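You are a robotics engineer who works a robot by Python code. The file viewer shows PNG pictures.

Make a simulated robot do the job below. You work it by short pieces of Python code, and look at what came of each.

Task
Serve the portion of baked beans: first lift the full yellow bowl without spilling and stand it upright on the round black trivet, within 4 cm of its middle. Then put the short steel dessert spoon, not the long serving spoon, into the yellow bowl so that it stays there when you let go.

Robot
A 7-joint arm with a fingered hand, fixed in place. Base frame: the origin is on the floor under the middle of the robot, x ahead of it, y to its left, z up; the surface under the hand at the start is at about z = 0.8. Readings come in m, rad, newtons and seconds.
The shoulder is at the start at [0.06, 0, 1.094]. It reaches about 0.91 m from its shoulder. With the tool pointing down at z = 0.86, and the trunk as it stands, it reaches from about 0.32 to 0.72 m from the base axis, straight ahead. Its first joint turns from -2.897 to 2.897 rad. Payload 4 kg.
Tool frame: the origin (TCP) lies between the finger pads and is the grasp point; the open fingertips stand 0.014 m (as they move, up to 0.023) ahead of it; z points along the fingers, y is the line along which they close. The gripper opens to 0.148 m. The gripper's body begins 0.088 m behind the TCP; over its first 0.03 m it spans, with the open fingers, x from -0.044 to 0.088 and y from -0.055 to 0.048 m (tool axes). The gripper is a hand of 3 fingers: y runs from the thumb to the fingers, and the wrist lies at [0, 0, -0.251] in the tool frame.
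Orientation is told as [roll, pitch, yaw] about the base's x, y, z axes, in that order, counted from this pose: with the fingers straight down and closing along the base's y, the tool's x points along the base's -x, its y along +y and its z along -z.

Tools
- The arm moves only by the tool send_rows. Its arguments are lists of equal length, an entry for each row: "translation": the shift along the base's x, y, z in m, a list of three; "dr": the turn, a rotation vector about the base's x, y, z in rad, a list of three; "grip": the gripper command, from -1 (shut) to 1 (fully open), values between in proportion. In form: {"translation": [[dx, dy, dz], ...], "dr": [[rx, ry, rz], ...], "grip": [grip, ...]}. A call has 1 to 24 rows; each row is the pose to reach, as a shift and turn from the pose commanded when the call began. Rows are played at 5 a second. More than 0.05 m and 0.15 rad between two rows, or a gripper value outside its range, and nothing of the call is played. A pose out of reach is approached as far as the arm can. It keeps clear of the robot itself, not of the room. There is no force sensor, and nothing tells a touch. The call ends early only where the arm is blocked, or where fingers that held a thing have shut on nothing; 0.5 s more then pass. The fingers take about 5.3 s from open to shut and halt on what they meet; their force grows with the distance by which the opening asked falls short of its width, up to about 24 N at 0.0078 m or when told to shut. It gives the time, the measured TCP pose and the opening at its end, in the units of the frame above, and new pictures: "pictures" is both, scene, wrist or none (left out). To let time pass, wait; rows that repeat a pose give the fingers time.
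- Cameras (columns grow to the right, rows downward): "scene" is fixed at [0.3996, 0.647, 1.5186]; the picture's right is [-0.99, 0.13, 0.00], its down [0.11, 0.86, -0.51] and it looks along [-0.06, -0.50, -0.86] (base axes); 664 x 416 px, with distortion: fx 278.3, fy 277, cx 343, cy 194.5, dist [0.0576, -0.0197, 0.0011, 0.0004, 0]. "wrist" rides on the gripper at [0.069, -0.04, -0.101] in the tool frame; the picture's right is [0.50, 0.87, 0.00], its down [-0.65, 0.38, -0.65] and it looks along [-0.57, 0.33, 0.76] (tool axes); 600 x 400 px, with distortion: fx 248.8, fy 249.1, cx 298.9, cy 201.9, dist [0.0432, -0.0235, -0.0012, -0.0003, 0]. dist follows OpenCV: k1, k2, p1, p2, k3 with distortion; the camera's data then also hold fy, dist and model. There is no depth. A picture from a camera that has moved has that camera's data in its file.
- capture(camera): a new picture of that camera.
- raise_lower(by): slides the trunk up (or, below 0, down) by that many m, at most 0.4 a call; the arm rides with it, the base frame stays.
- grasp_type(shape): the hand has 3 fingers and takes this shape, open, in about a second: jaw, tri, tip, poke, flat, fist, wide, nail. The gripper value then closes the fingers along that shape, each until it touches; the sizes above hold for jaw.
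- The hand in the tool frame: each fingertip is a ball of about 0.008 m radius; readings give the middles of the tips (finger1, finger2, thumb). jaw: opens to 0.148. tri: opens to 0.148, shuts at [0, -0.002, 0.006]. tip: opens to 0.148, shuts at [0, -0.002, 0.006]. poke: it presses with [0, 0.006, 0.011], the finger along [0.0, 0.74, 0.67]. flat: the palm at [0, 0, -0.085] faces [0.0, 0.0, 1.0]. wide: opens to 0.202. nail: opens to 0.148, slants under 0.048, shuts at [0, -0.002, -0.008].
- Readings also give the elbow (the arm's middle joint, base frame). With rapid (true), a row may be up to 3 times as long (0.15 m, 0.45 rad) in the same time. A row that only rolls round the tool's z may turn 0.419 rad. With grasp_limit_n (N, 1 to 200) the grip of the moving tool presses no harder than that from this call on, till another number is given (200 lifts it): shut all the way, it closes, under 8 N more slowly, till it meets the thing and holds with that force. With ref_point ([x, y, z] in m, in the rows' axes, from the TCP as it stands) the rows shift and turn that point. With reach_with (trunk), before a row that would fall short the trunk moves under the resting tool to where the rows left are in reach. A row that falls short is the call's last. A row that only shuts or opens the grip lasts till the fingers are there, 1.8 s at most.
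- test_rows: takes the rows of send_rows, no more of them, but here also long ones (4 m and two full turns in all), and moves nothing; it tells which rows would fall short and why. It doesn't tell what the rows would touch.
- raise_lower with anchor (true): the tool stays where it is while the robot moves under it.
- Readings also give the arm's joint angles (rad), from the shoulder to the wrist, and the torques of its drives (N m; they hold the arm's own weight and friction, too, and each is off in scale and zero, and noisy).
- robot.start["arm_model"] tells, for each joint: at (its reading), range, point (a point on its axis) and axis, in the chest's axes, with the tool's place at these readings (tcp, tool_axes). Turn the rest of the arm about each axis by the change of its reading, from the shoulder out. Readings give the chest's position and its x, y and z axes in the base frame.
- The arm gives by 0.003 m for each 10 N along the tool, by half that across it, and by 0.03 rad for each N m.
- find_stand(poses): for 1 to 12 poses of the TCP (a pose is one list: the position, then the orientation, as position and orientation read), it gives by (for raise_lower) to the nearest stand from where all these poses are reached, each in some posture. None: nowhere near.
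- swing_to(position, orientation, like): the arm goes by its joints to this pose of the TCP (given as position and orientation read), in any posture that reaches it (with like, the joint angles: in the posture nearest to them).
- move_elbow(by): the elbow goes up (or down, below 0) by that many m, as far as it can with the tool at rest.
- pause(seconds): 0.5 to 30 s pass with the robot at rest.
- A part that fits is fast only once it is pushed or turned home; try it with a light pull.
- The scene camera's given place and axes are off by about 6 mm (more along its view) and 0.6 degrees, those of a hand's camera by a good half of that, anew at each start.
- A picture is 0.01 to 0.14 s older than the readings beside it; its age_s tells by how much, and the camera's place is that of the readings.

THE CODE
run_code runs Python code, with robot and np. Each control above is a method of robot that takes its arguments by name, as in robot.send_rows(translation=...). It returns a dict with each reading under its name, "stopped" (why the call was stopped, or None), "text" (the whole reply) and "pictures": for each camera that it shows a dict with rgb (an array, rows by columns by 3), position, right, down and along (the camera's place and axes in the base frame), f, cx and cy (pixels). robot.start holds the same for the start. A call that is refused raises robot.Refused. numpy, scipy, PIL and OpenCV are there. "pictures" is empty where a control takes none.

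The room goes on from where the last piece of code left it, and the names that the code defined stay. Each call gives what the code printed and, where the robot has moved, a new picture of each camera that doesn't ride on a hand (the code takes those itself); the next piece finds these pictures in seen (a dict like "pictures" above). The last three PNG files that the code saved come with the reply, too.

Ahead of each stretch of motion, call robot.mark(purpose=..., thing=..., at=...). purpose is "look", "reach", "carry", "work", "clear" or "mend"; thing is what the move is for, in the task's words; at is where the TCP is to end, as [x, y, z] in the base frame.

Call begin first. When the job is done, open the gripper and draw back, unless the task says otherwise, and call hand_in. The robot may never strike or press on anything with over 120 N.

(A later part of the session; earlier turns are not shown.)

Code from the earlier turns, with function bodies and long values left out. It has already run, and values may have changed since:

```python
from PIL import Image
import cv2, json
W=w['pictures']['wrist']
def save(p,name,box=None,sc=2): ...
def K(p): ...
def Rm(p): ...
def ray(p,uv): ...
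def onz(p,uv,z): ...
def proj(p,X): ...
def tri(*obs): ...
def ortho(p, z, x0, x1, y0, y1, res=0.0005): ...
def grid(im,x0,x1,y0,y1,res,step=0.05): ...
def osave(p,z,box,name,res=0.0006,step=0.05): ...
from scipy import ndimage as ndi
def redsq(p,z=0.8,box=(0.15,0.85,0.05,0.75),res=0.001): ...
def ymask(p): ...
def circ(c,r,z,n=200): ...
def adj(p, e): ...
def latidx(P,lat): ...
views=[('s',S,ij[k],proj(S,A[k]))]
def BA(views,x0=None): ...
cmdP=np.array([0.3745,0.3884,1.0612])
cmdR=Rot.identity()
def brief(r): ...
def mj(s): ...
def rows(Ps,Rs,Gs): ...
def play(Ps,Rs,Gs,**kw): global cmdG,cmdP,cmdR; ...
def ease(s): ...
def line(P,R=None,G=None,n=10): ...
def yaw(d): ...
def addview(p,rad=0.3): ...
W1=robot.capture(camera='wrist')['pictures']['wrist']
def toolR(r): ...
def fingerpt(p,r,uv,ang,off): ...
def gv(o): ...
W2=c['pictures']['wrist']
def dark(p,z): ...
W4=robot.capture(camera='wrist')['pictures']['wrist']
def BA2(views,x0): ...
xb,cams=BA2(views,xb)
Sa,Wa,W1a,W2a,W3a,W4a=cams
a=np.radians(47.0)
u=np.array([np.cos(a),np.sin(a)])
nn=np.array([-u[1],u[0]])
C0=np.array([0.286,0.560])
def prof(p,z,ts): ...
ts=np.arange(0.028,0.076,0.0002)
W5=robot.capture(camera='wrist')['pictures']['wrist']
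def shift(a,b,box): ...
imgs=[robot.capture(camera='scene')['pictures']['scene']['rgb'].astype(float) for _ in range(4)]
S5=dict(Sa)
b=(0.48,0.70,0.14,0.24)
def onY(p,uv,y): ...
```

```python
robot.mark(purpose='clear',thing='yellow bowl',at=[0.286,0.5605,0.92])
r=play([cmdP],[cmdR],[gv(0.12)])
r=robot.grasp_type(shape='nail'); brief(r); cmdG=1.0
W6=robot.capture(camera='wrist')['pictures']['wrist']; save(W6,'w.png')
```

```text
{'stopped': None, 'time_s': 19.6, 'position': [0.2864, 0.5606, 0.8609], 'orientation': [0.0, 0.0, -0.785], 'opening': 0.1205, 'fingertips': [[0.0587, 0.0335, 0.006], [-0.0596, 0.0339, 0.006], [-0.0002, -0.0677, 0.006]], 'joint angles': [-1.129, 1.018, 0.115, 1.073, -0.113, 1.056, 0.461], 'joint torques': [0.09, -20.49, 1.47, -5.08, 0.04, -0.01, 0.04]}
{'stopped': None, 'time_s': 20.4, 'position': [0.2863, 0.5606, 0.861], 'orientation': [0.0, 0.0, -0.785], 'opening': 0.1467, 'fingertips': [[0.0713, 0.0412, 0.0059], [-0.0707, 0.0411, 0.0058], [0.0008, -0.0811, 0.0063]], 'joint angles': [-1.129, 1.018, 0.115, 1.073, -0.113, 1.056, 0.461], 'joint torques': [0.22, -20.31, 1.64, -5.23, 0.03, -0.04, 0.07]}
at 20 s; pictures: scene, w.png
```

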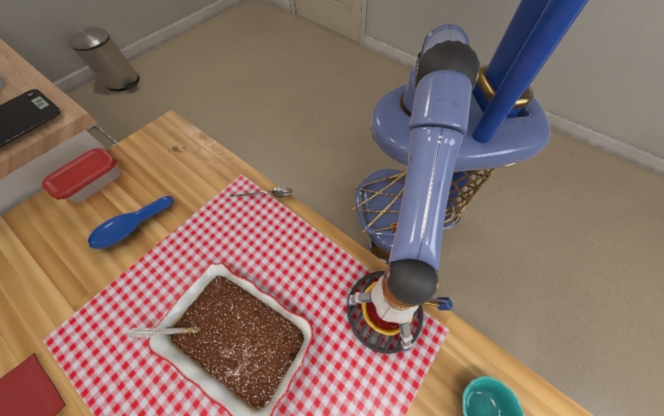

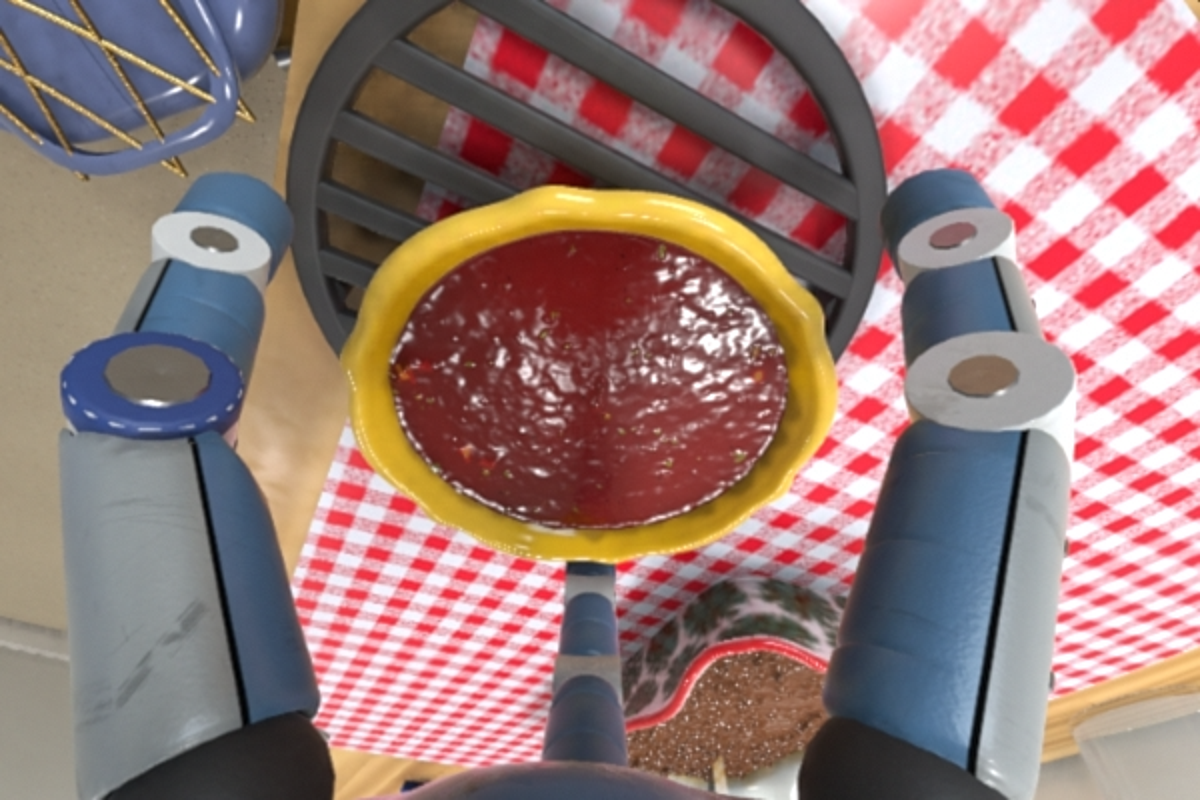

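```python
r=play(*line([0.286,0.5605,0.915],n=4))
robot.mark(purpose='reach',thing='short steel dessert spoon',at=[0.622,0.198,0.805])
n=19; t=np.arange(1,n+1)/n; s=ease(t); P1=np.array([0.622,0.198,0.85])
Ps=[np.r_[cmdP[:2]+(P1-cmdP)[:2]*a,cmdP[2]+(P1-cmdP)[2]*a**4+0.015*np.sin(np.pi*a)] for a in s]
Rs=[yaw(-45+(45-2.4)*a) for a in s]; Gs=[1+(gv(0.038)-1)*min(1,a*1.05) for a in t]
print(robot.test_rows(**rows(Ps,Rs,Gs))['text'])
r=play(Ps,Rs,Gs); r7=robot.capture(camera='wrist'); W7=r7['pictures']['wrist']; save(W7,'w.png'); print(r7['text'])
```

```text
{'stopped': None, 'time_s': 21.8, 'position': [0.2854, 0.56, 0.915], 'orientation': [0.0, 0.0, -0.785], 'opening': 0.1467, 'fingertips': [[0.0713, 0.0412, 0.0059], [-0.0707, 0.0411, 0.0058], [0.0001, -0.0819, 0.0056]], 'joint angles': [-1.127, 0.941, 0.122, 1.051, -0.106, 1.155, 0.457], 'joint torques': [-0.53, -20.08, 1.15, -5.73, 0.0, 0.17, 0.08]}
every row is in reach
fingertips at the last pose, as now bent (base frame): [[0.553, 0.242, 0.844], [0.694, 0.236, 0.844], [0.618, 0.116, 0.844]]
{'stopped': None, 'time_s': 26.0, 'position': [0.6223, 0.1974, 0.849], 'orientation': [0.001, -0.001, -0.04], 'opening': 0.0388, 'fingertips': [[0.0243, 0.0141, -0.0081], [-0.0245, 0.0138, -0.0074], [0.0001, -0.0278, -0.0078]], 'joint angles': [-0.206, 1.018, 0.25, 1.138, -0.25, 1.012, -1.058], 'joint torques': [-0.57, -20.43, 1.72, -4.58, -0.01, -0.04, 0.09]}
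taken
at 26 s; pictures: scene, w.png
```

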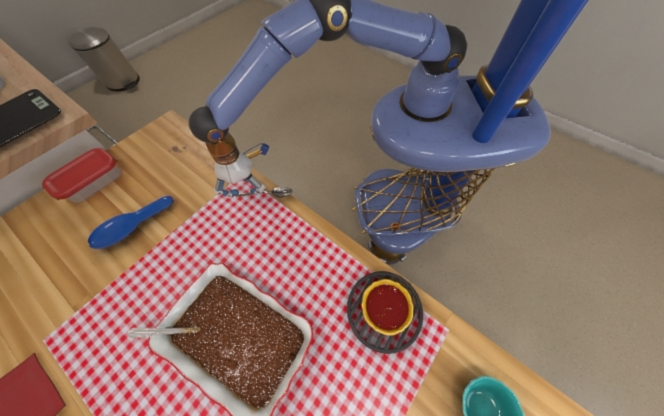

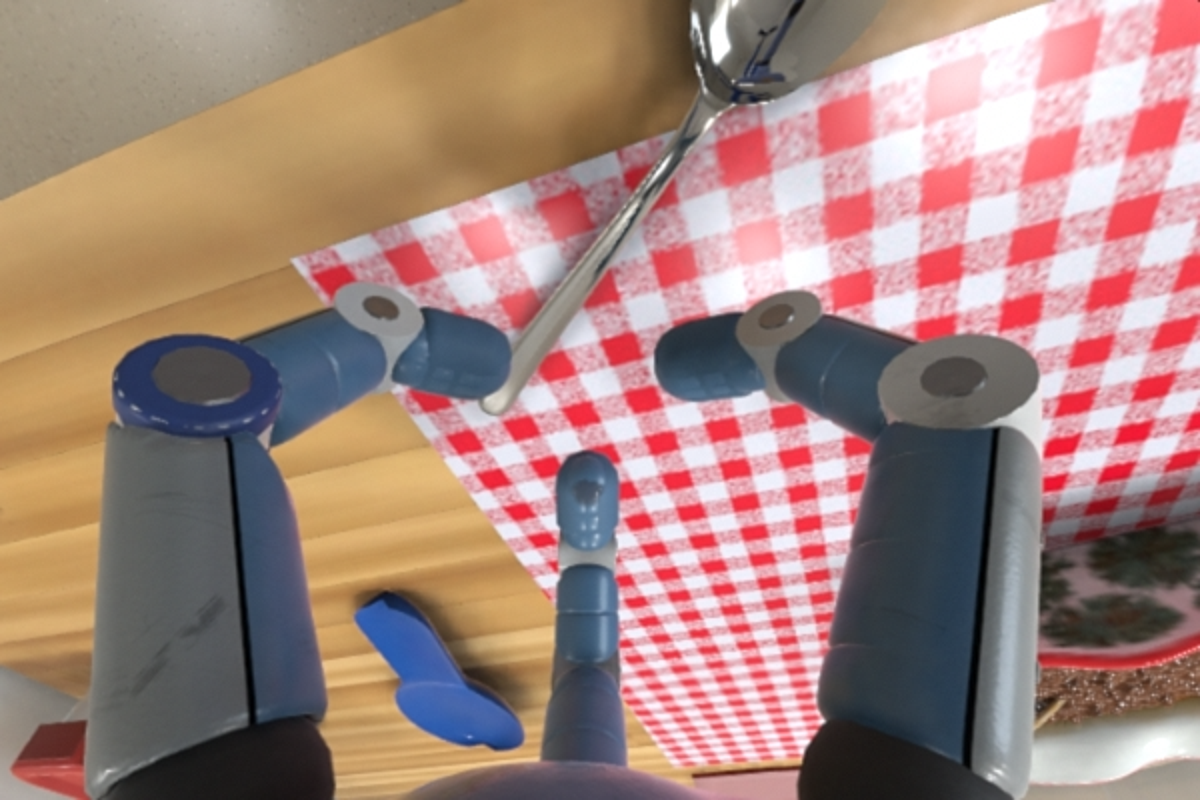

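```python
S7=seen['scene']
addview(W7,0.22); xb,cams=BA2(views,xb); Sa,Wa,W1a,W2a,W3a,W4a,W7a=cams
b=(0.52,0.70,0.15,0.23)
S5.update({k:Sa[k] for k in ('position','right','down','along')})
Image.fromarray(np.vstack([grid(ortho(p,0.808,*b,0.00016),*b,0.00016,0.02) for p in (S5,W7a,W1a)])).save('o1.png')
print(tri((Sa,(230.0,195.6)),(W1a,(167.5,273)),(W7a,(245,207.5))))
save(W7,'w.png',(220,0,460,220),5)
save(W2,'w2.png',(0,220,60,280),14)
```

```text
pts 122 51 0.10467466940235366
es [ 0.0035 -0.0026 -0.0118 -0.0021  0.0022  0.0041] 
ew [ 0.0032 -0.0022  0.0005  0.0022  0.002   0.0013] 
lat [ 0.4157  0.4725  0.0169  0.019   0.0182 -0.0181] z 0.8007700748845531 sd [0.001  0.0009 0.0026]
[[-0.      0.      0.      0.      0.      0.    ]
 [-0.0007 -0.0003 -0.0002 -0.0009  0.0013  0.0012]
 [-0.      0.0002  0.0004 -0.0004  0.0006 -0.0003]
 [-0.0001 -0.0003 -0.0008 -0.0012 -0.0022  0.0011]
 [ 0.      0.0008  0.      0.0008 -0.0002 -0.0004]
 [ 0.0005 -0.0007  0.0007  0.0003  0.0013 -0.0013]
 [ 0.0005  0.0001 -0.0002  0.0019 -0.0003  0.    ]]
(array([0.6831, 0.1875, 0.8039]), [array([-0.7, -0.4]), array([-0.4, -0.6]), array([ 2. , -0.7])])
at 26 s; pictures: o1.png, w.png, w2.png
```

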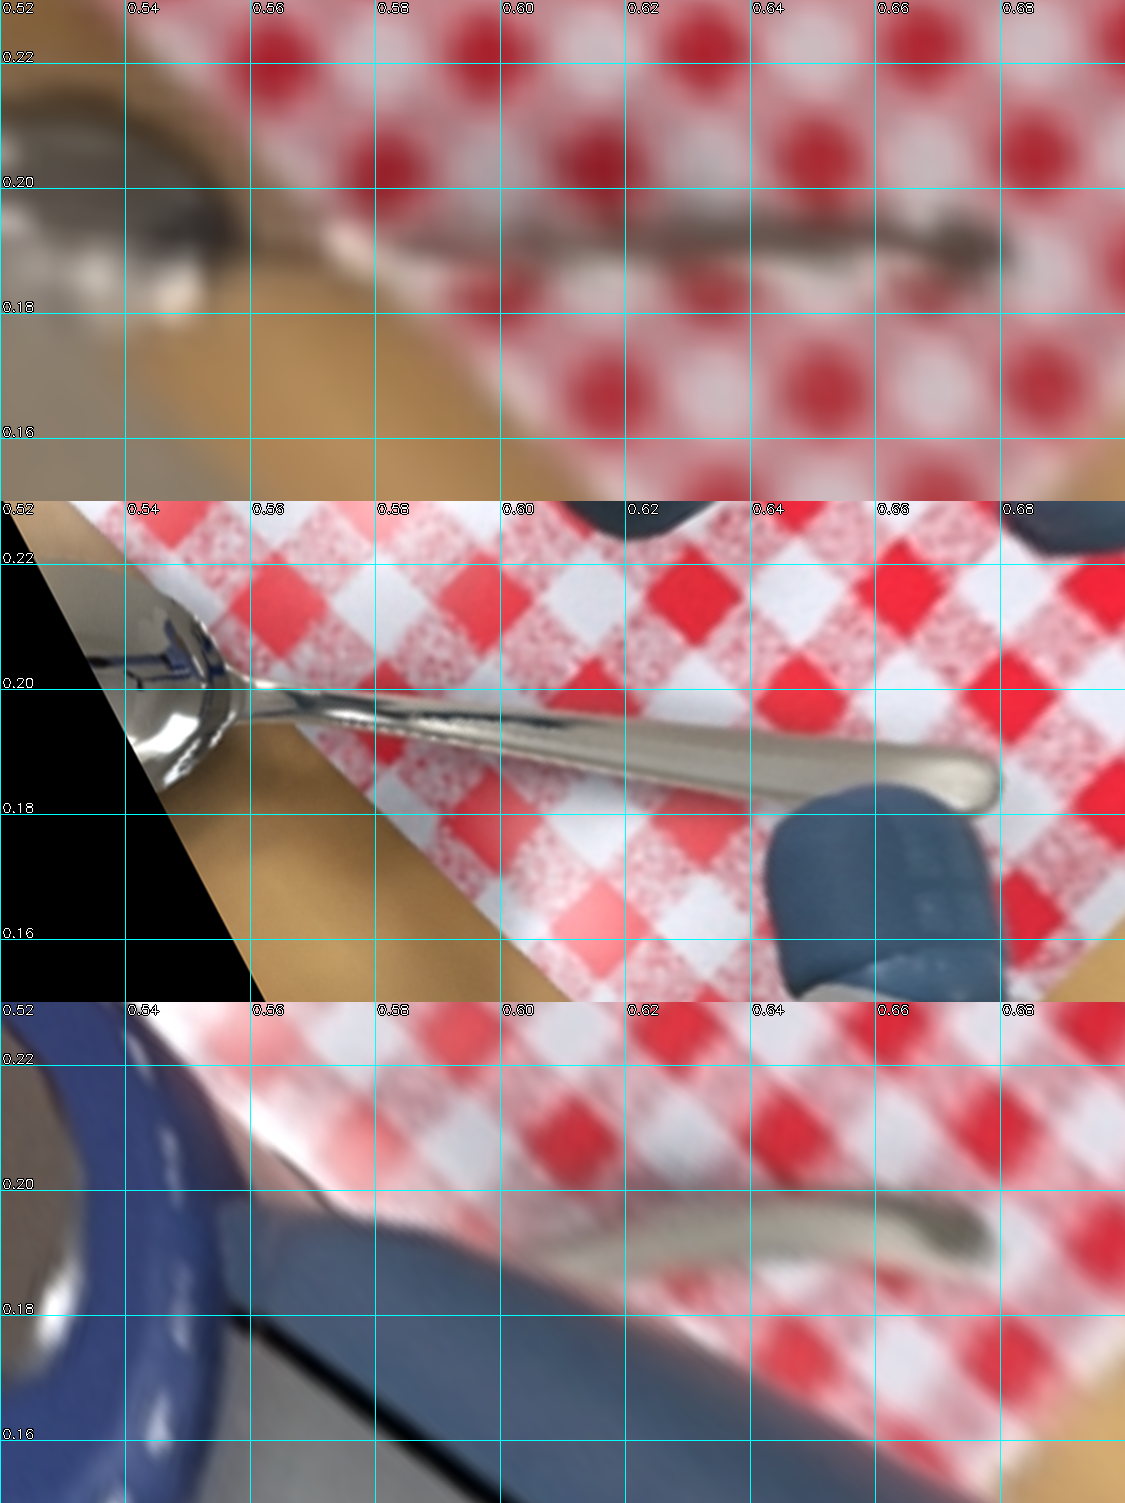

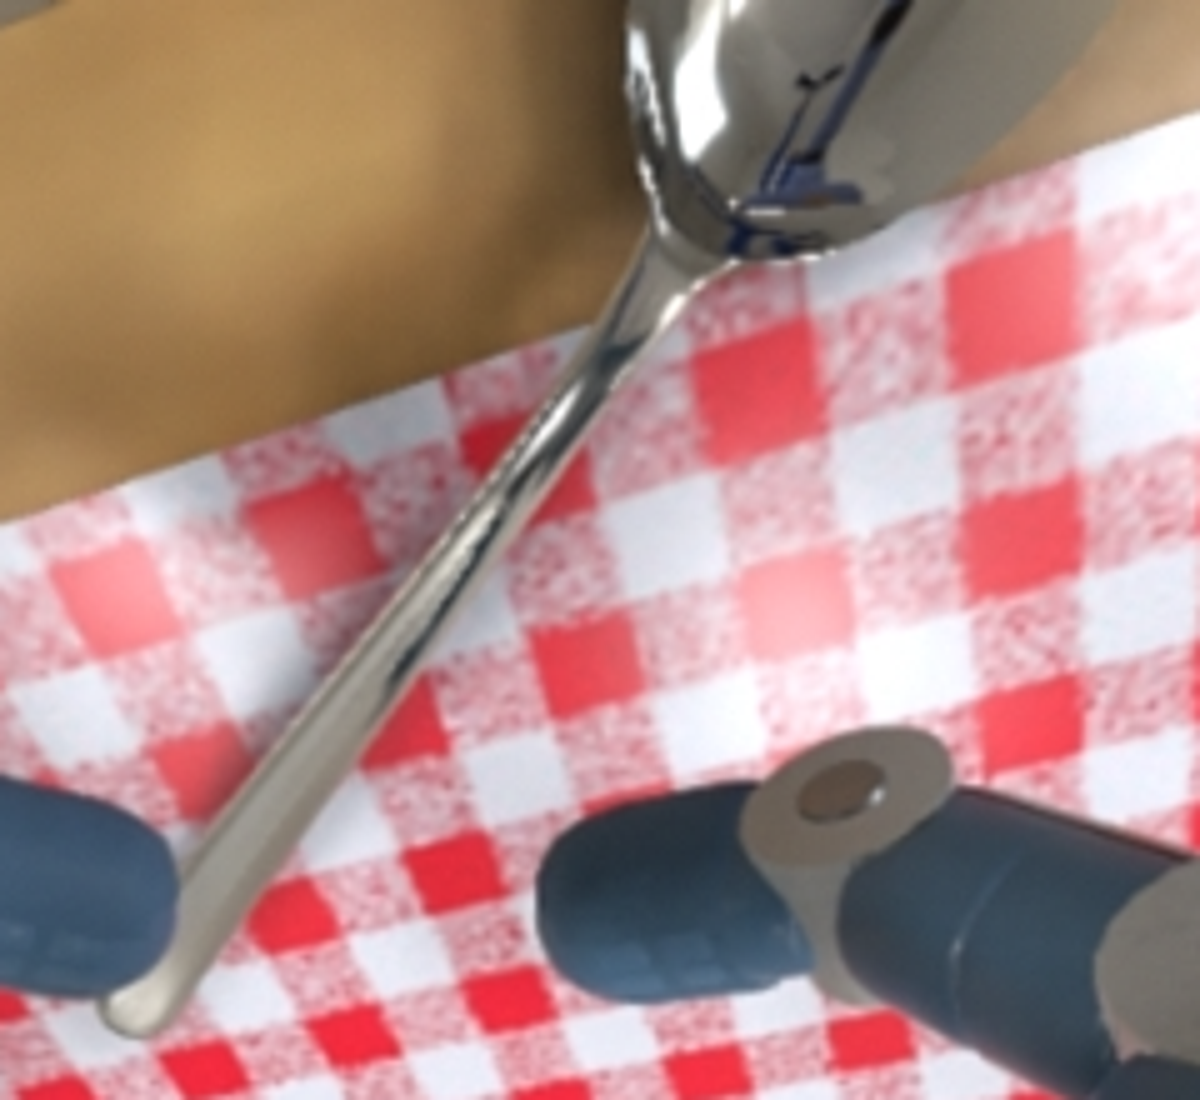

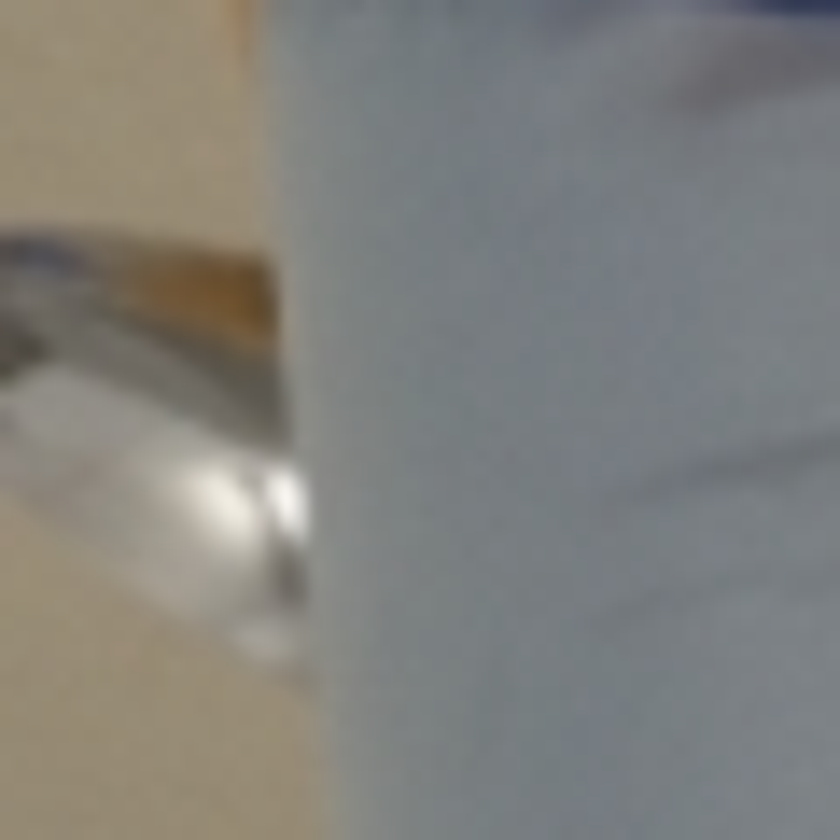

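```python
def ballsil(p,C,rad=0.008):
    d=C-p['position']; D=np.linalg.norm(d); d/=D; a=np.cross(d,[0,0,1.]);a/=np.linalg.norm(a);b_=np.cross(d,a)
    t=np.linspace(0,2*np.pi,60); rr=rad*np.sqrt(1-(rad/D)**2)
    return proj(p,C-d*rad*rad/D+rr*(np.cos(t)[:,None]*a+np.sin(t)[:,None]*b_))
def over(p,curves,box,sc,name=None):
    im=np.array(Image.fromarray(p['rgb']).crop(box).resize(((box[2]-box[0])*sc,(box[3]-box[1])*sc),Image.BICUBIC))
    for uv,col in curves: cv2.polylines(im,[np.round((uv+0.5-np.array(box[:2]))*sc-0.5).astype(np.int32)],False,col,1,cv2.LINE_AA)
    if name: Image.fromarray(im).save(name)
    return im
def tipsW(r): return np.array(r['position'])+np.array(r['fingertips'])@toolR(r).T
print('camera shift in tool axes',(xb[6:9]@Rm(W7))@toolR(r))
over(W7,[(ballsil(adj(W7,xb[6:12]),c),(0,255,0)) for c in tipsW(r)]+[(ballsil(W7,c),(255,255,0)) for c in tipsW(r)],(160,130,420,300),5,'o1.png')
over(W,[(ballsil(adj(W,xb[6:12]),c),(0,255,0)) for c in tipsW(robot.start)]+[(ballsil(W,c),(255,255,0)) for c in tipsW(robot.start)],(60,70,520,320),3,'o2.png')
print([fingerpt(W7a,r,np.array(uv)/2,np.radians(30),0.009) for uv in ((778,316),(953,378))])
```

```text
camera shift in tool axes [0.0028 0.0021 0.0018]
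[(np.float64(0.0484), np.float64(-0.0172)), (np.float64(0.064), np.float64(-0.0459))]
at 26 s; pictures: o1.png, o2.png
```

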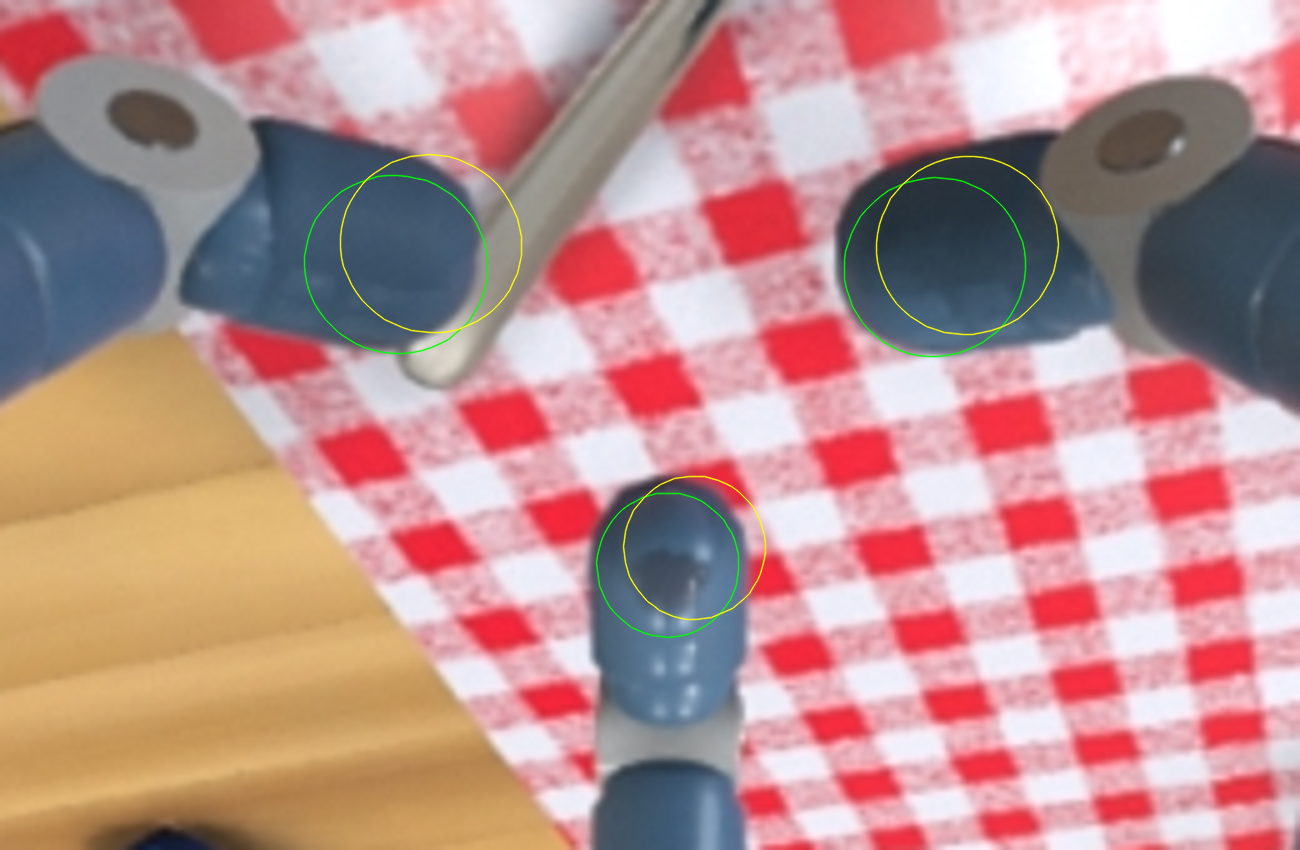

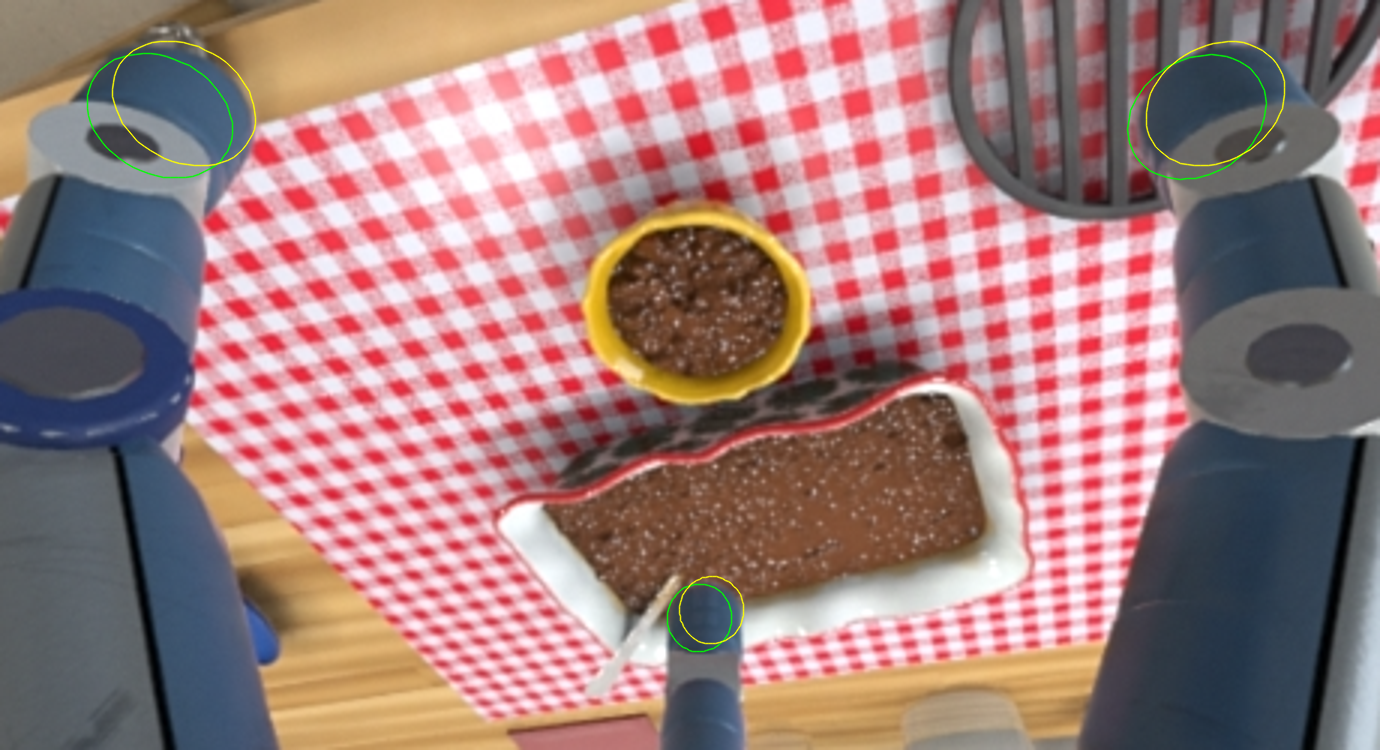

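```python
n=7; t=np.arange(1,n+1)/n; s=ease(t); s2=ease(np.minimum(1,t*1.5)); P1=np.array([0.6228,0.1948,0.8028])
Ps=[np.r_[cmdP[:2]+(P1-cmdP)[:2]*b_,cmdP[2]+(P1-cmdP)[2]*a] for a,b_ in zip(s,s2)]
r=play(Ps,[yaw(-2.4-2.8*a) for a in s2],[cmdG]*n)
W8=robot.capture(camera='wrist')['pictures']['wrist']; save(W8,'w.png'); save(W8,'w2.png',(160,80,440,300),4)
```

```text
{'stopped': None, 'time_s': 27.9, 'position': [0.6228, 0.194, 0.8032], 'orientation': [0.001, 0.001, -0.089], 'opening': 0.039, 'fingertips': [[0.0246, 0.0135, -0.0086], [-0.0246, 0.0134, -0.009], [0.0001, -0.0278, -0.0078]], 'joint angles': [-0.213, 1.096, 0.229, 1.129, -0.251, 0.941, -1.014], 'joint torques': [-0.11, -20.76, 2.15, -5.06, 0.01, 0.13, 0.07]}
at 28 s; pictures: scene, w.png, w2.png
```

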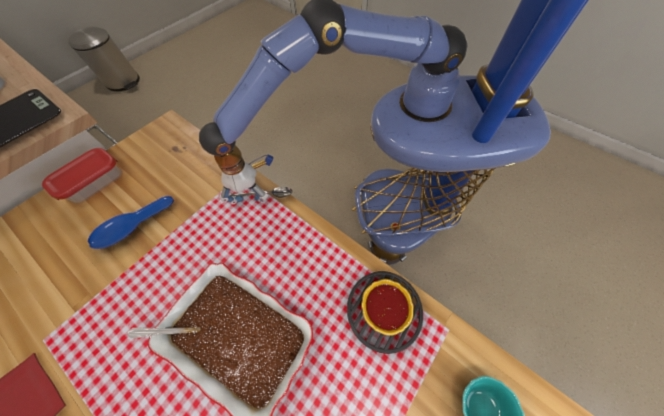

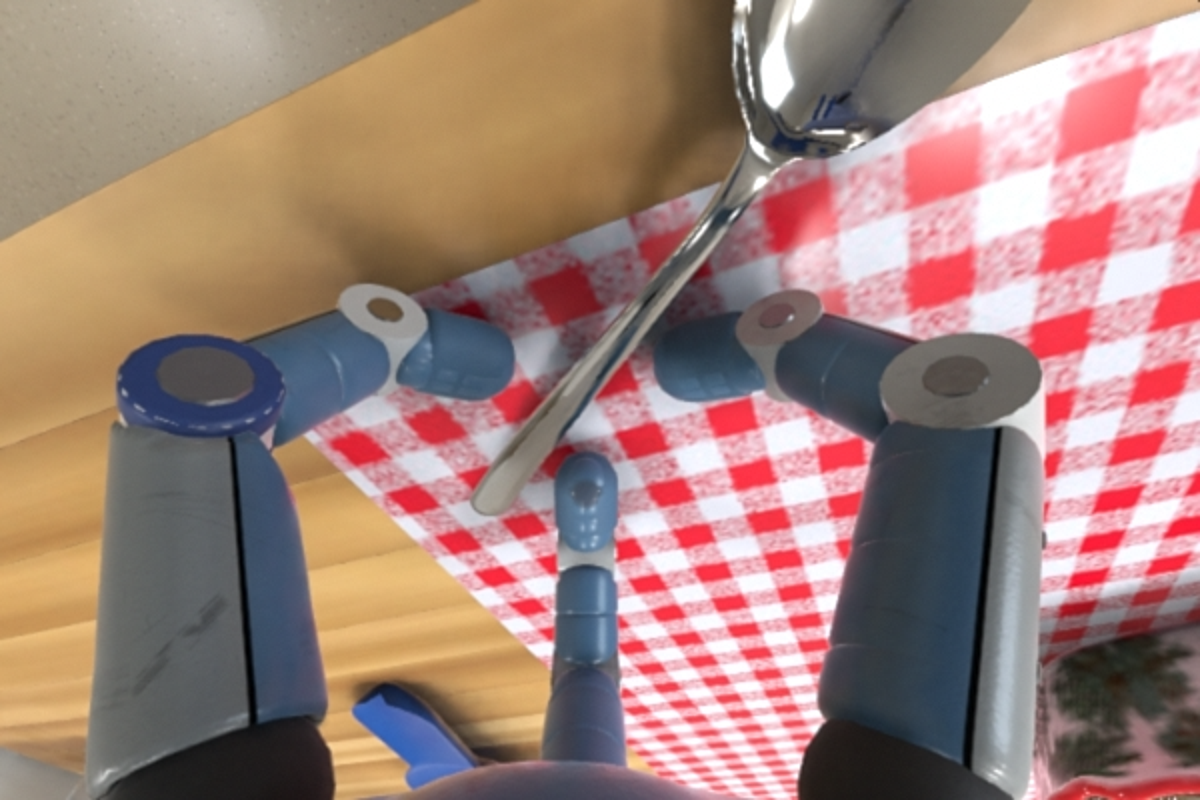

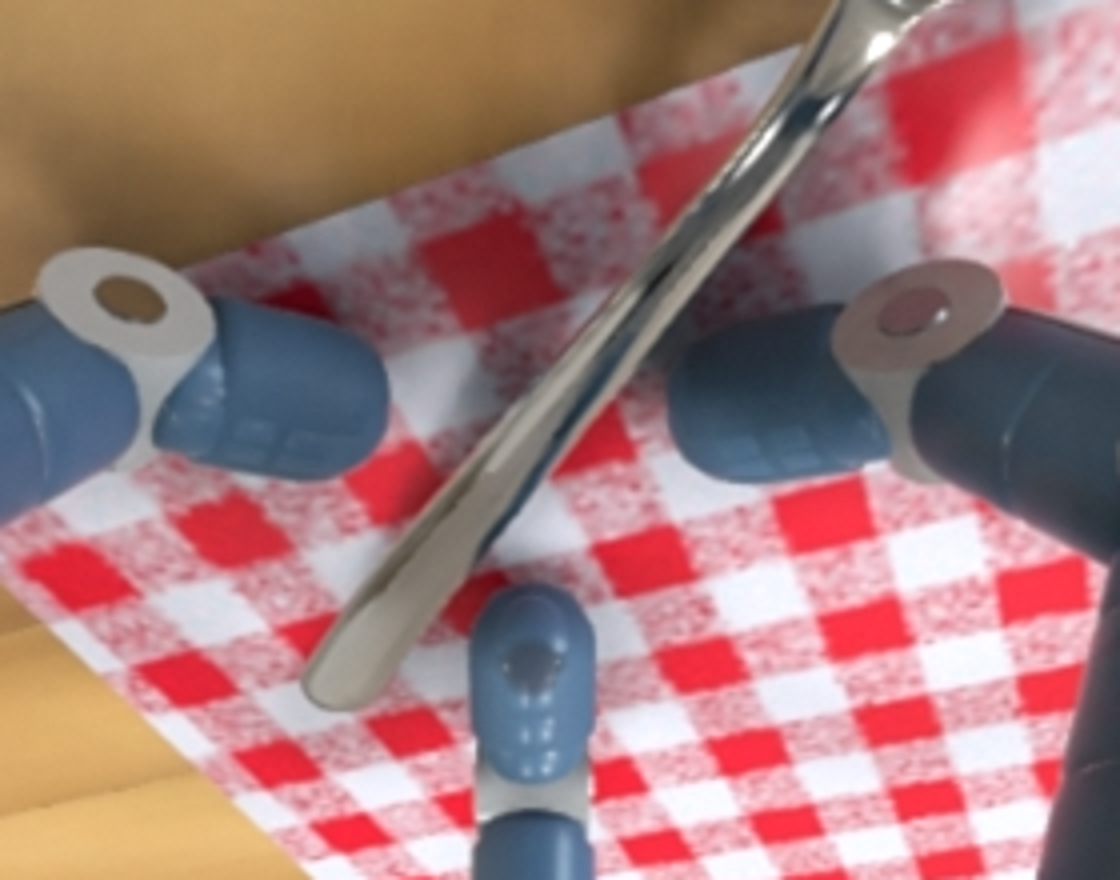

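```python
r8=r
r=play(*line([0.6228,0.1948,0.8008],n=2))
W9=robot.capture(camera='wrist')['pictures']['wrist']; save(W9,'w2.png',(160,80,440,300),4)
for bx in ((175,145,212,170),(372,148,408,170),(282,235,305,285),(430,60,520,130)):
    print(shift(W8,W9,bx))
```

```text
{'stopped': None, 'time_s': 28.7, 'position': [0.6212, 0.1948, 0.8012], 'orientation': [0.001, 0.001, -0.089], 'opening': 0.0389, 'fingertips': [[0.0246, 0.0135, -0.0086], [-0.0246, 0.0134, -0.009], [-0.0002, -0.0268, -0.0079]], 'joint angles': [-0.213, 1.1, 0.229, 1.129, -0.251, 0.937, -1.012], 'joint torques': [0.09, -20.17, 1.21, -4.68, -0.01, 0.05, -0.04]}
[0.1247 0.1886]
[ 0.3623 -0.0698]
[-0.0653 -0.011 ]
[0.4394 1.662 ]
at 29 s; pictures: scene, w2.png
```

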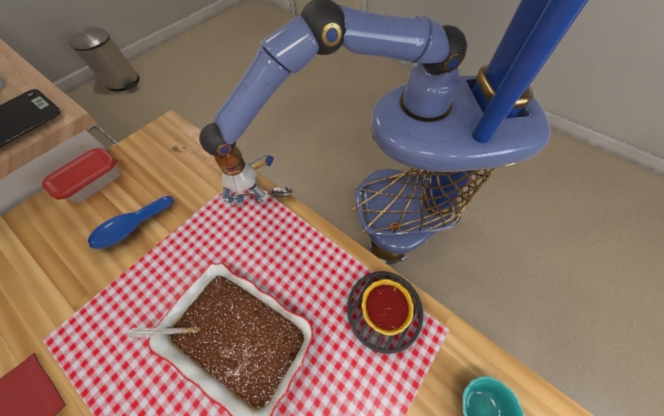

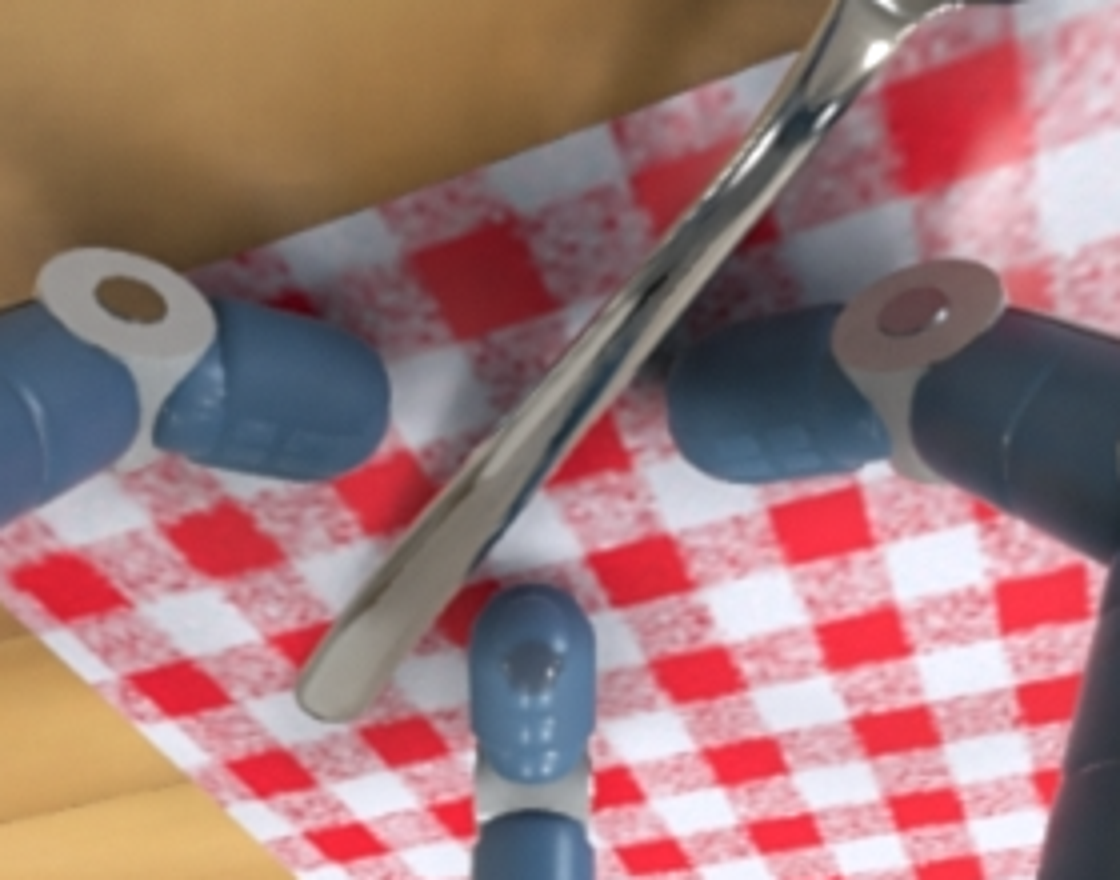

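```python
r=play(*line([0.6228,0.1948,0.7995],n=1))
W10=robot.capture(camera='wrist')['pictures']['wrist']; save(W10,'w2.png',(160,80,440,300),4)
for bx in ((175,145,212,170),(372,148,408,170),(282,235,305,285),(430,60,520,130)):
    print(shift(W9,W10,bx))
```

```text
{'stopped': None, 'time_s': 29.1, 'position': [0.6212, 0.1946, 0.8007], 'orientation': [0.001, 0.001, -0.089], 'opening': 0.0388, 'fingertips': [[0.0246, 0.0135, -0.0086], [-0.0246, 0.0134, -0.009], [-0.0002, -0.0268, -0.0079]], 'joint angles': [-0.213, 1.101, 0.227, 1.127, -0.253, 0.937, -1.012], 'joint torques': [-0.54, -19.77, 0.99, -4.44, -0.1, -0.11, 0.0]}
[0.4371 0.3276]
[-0.0106 -0.0058]
[0.0055 0.0171]
[1.2476 0.4683]
at 29 s; pictures: scene, w2.png
```

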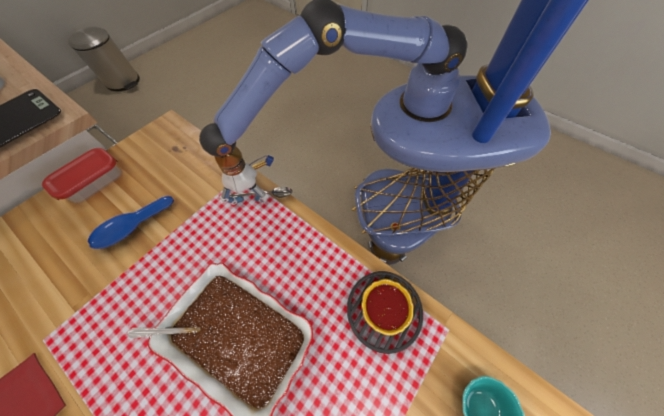

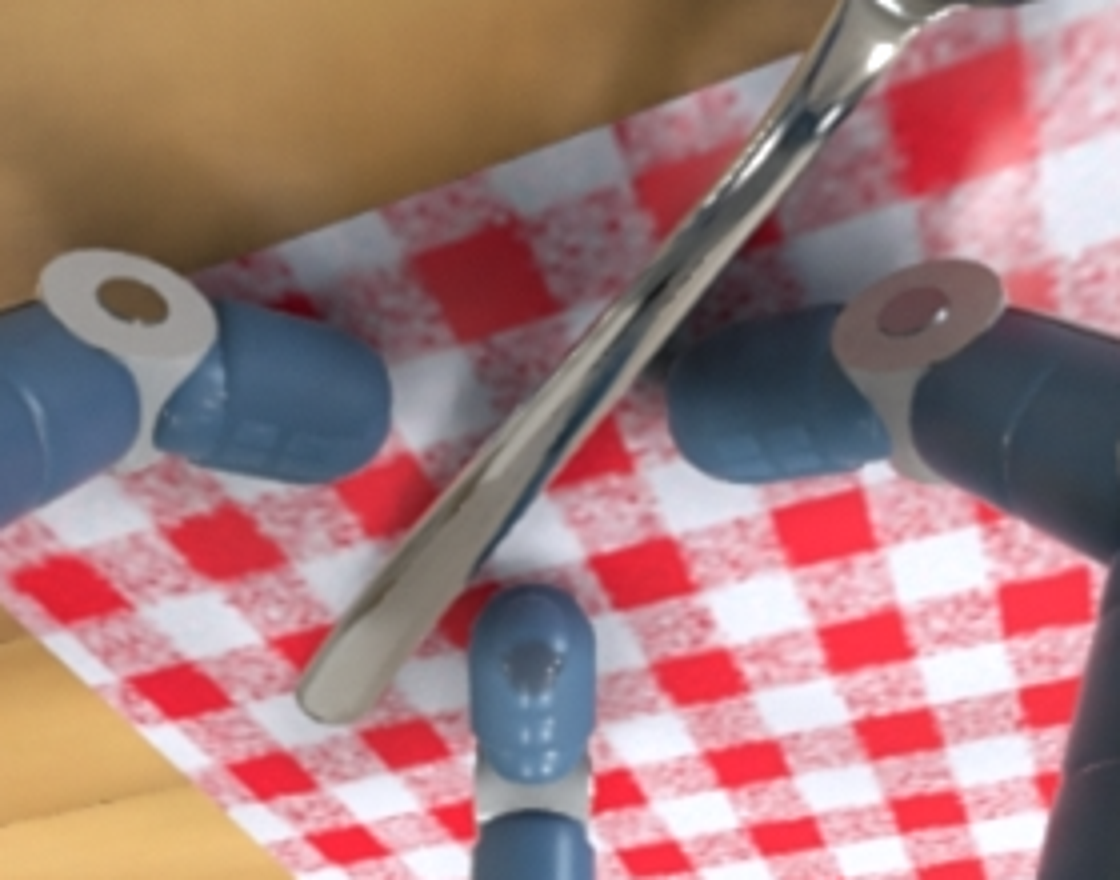

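```python
r10=r
r=play([cmdP],[cmdR],[-1],grasp_limit_n=5)
W11=robot.capture(camera='wrist')['pictures']['wrist']; save(W11,'w.png'); save(W11,'w2.png',(160,80,440,300),4); r11=r
```

```text
{'stopped': None, 'time_s': 31.4, 'position': [0.6212, 0.1944, 0.8008], 'orientation': [0.001, 0.001, -0.089], 'opening': 0.0109, 'fingertips': [[0.0069, 0.0049, -0.0097], [-0.0073, 0.0052, -0.01], [-0.0002, -0.0165, -0.0083]], 'joint angles': [-0.213, 1.101, 0.227, 1.127, -0.253, 0.937, -1.012], 'joint torques': [-0.29, -19.84, 1.67, -3.95, 0.13, -0.12, 0.0]}
at 31 s; pictures: scene, w.png, w2.png
```

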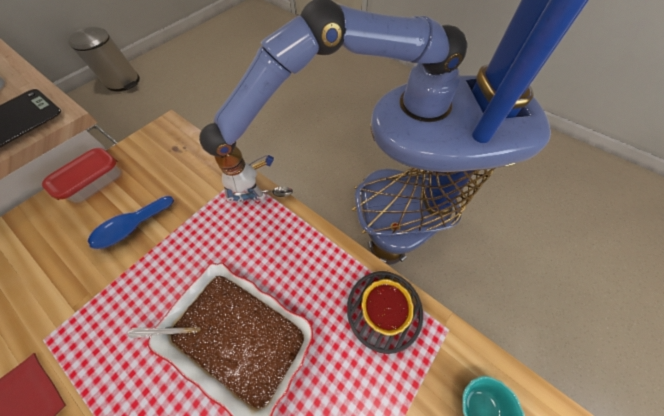

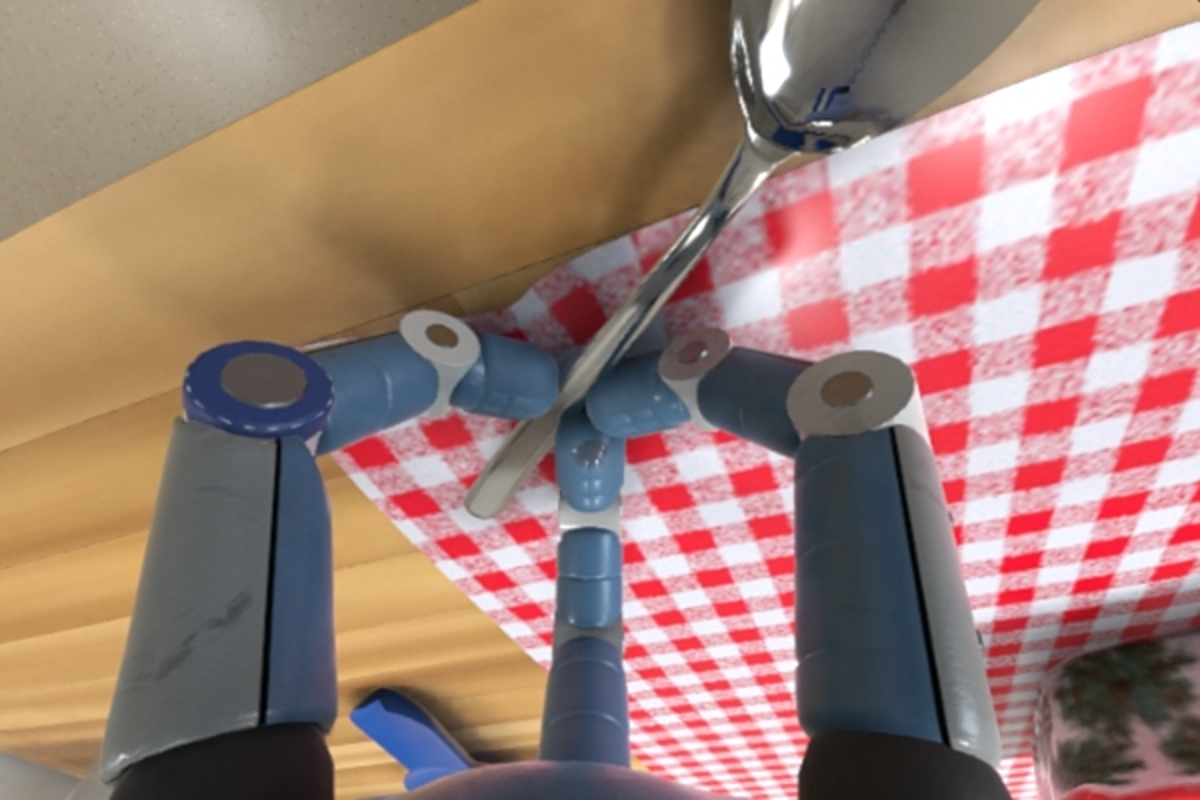

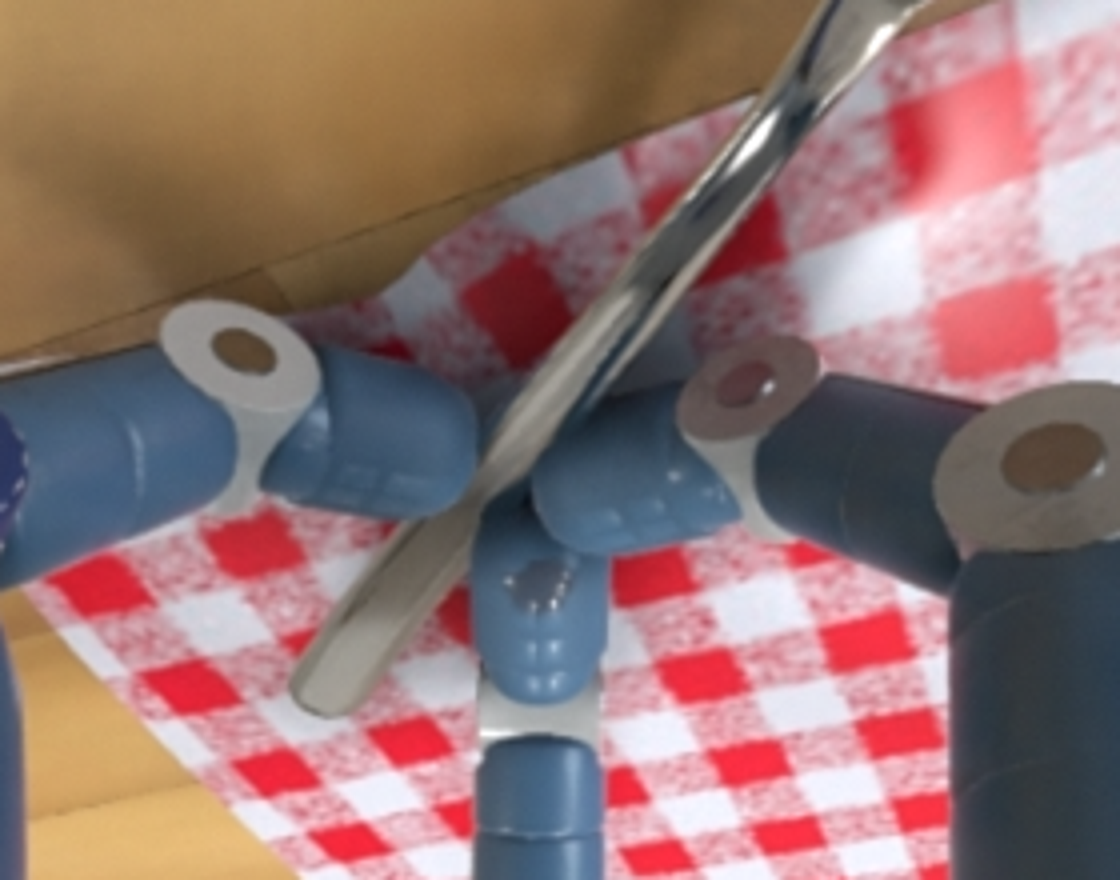

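```python
robot.mark(purpose='carry',thing='short steel dessert spoon',at=[0.345,0.625,0.89])
r=play([cmdP+[0,0,d] for d in (0.004,0.011,0.018)],[cmdR]*3,[-1]*3)
W12=robot.capture(camera='wrist')['pictures']['wrist']; save(W12,'w.png'); save(W12,'w2.png',(160,80,440,300),4); r12=r
S12=robot.capture(camera='scene')['pictures']['scene']; save(S12,'s3.png',(205,155,305,225),12)
```

```text
{'stopped': None, 'time_s': 32.5, 'position': [0.6231, 0.1952, 0.8173], 'orientation': [0.001, 0.001, -0.089], 'opening': 0.0078, 'fingertips': [[0.0066, 0.0039, -0.0091], [-0.0069, 0.0056, -0.0084], [-0.0004, -0.0148, -0.0079]], 'joint angles': [-0.211, 1.072, 0.232, 1.133, -0.248, 0.963, -1.014], 'joint torques': [-0.06, -20.51, 2.09, -5.01, -0.07, 0.12, 0.06]}
at 32 s; pictures: scene, w.png, w2.png, s3.png
```

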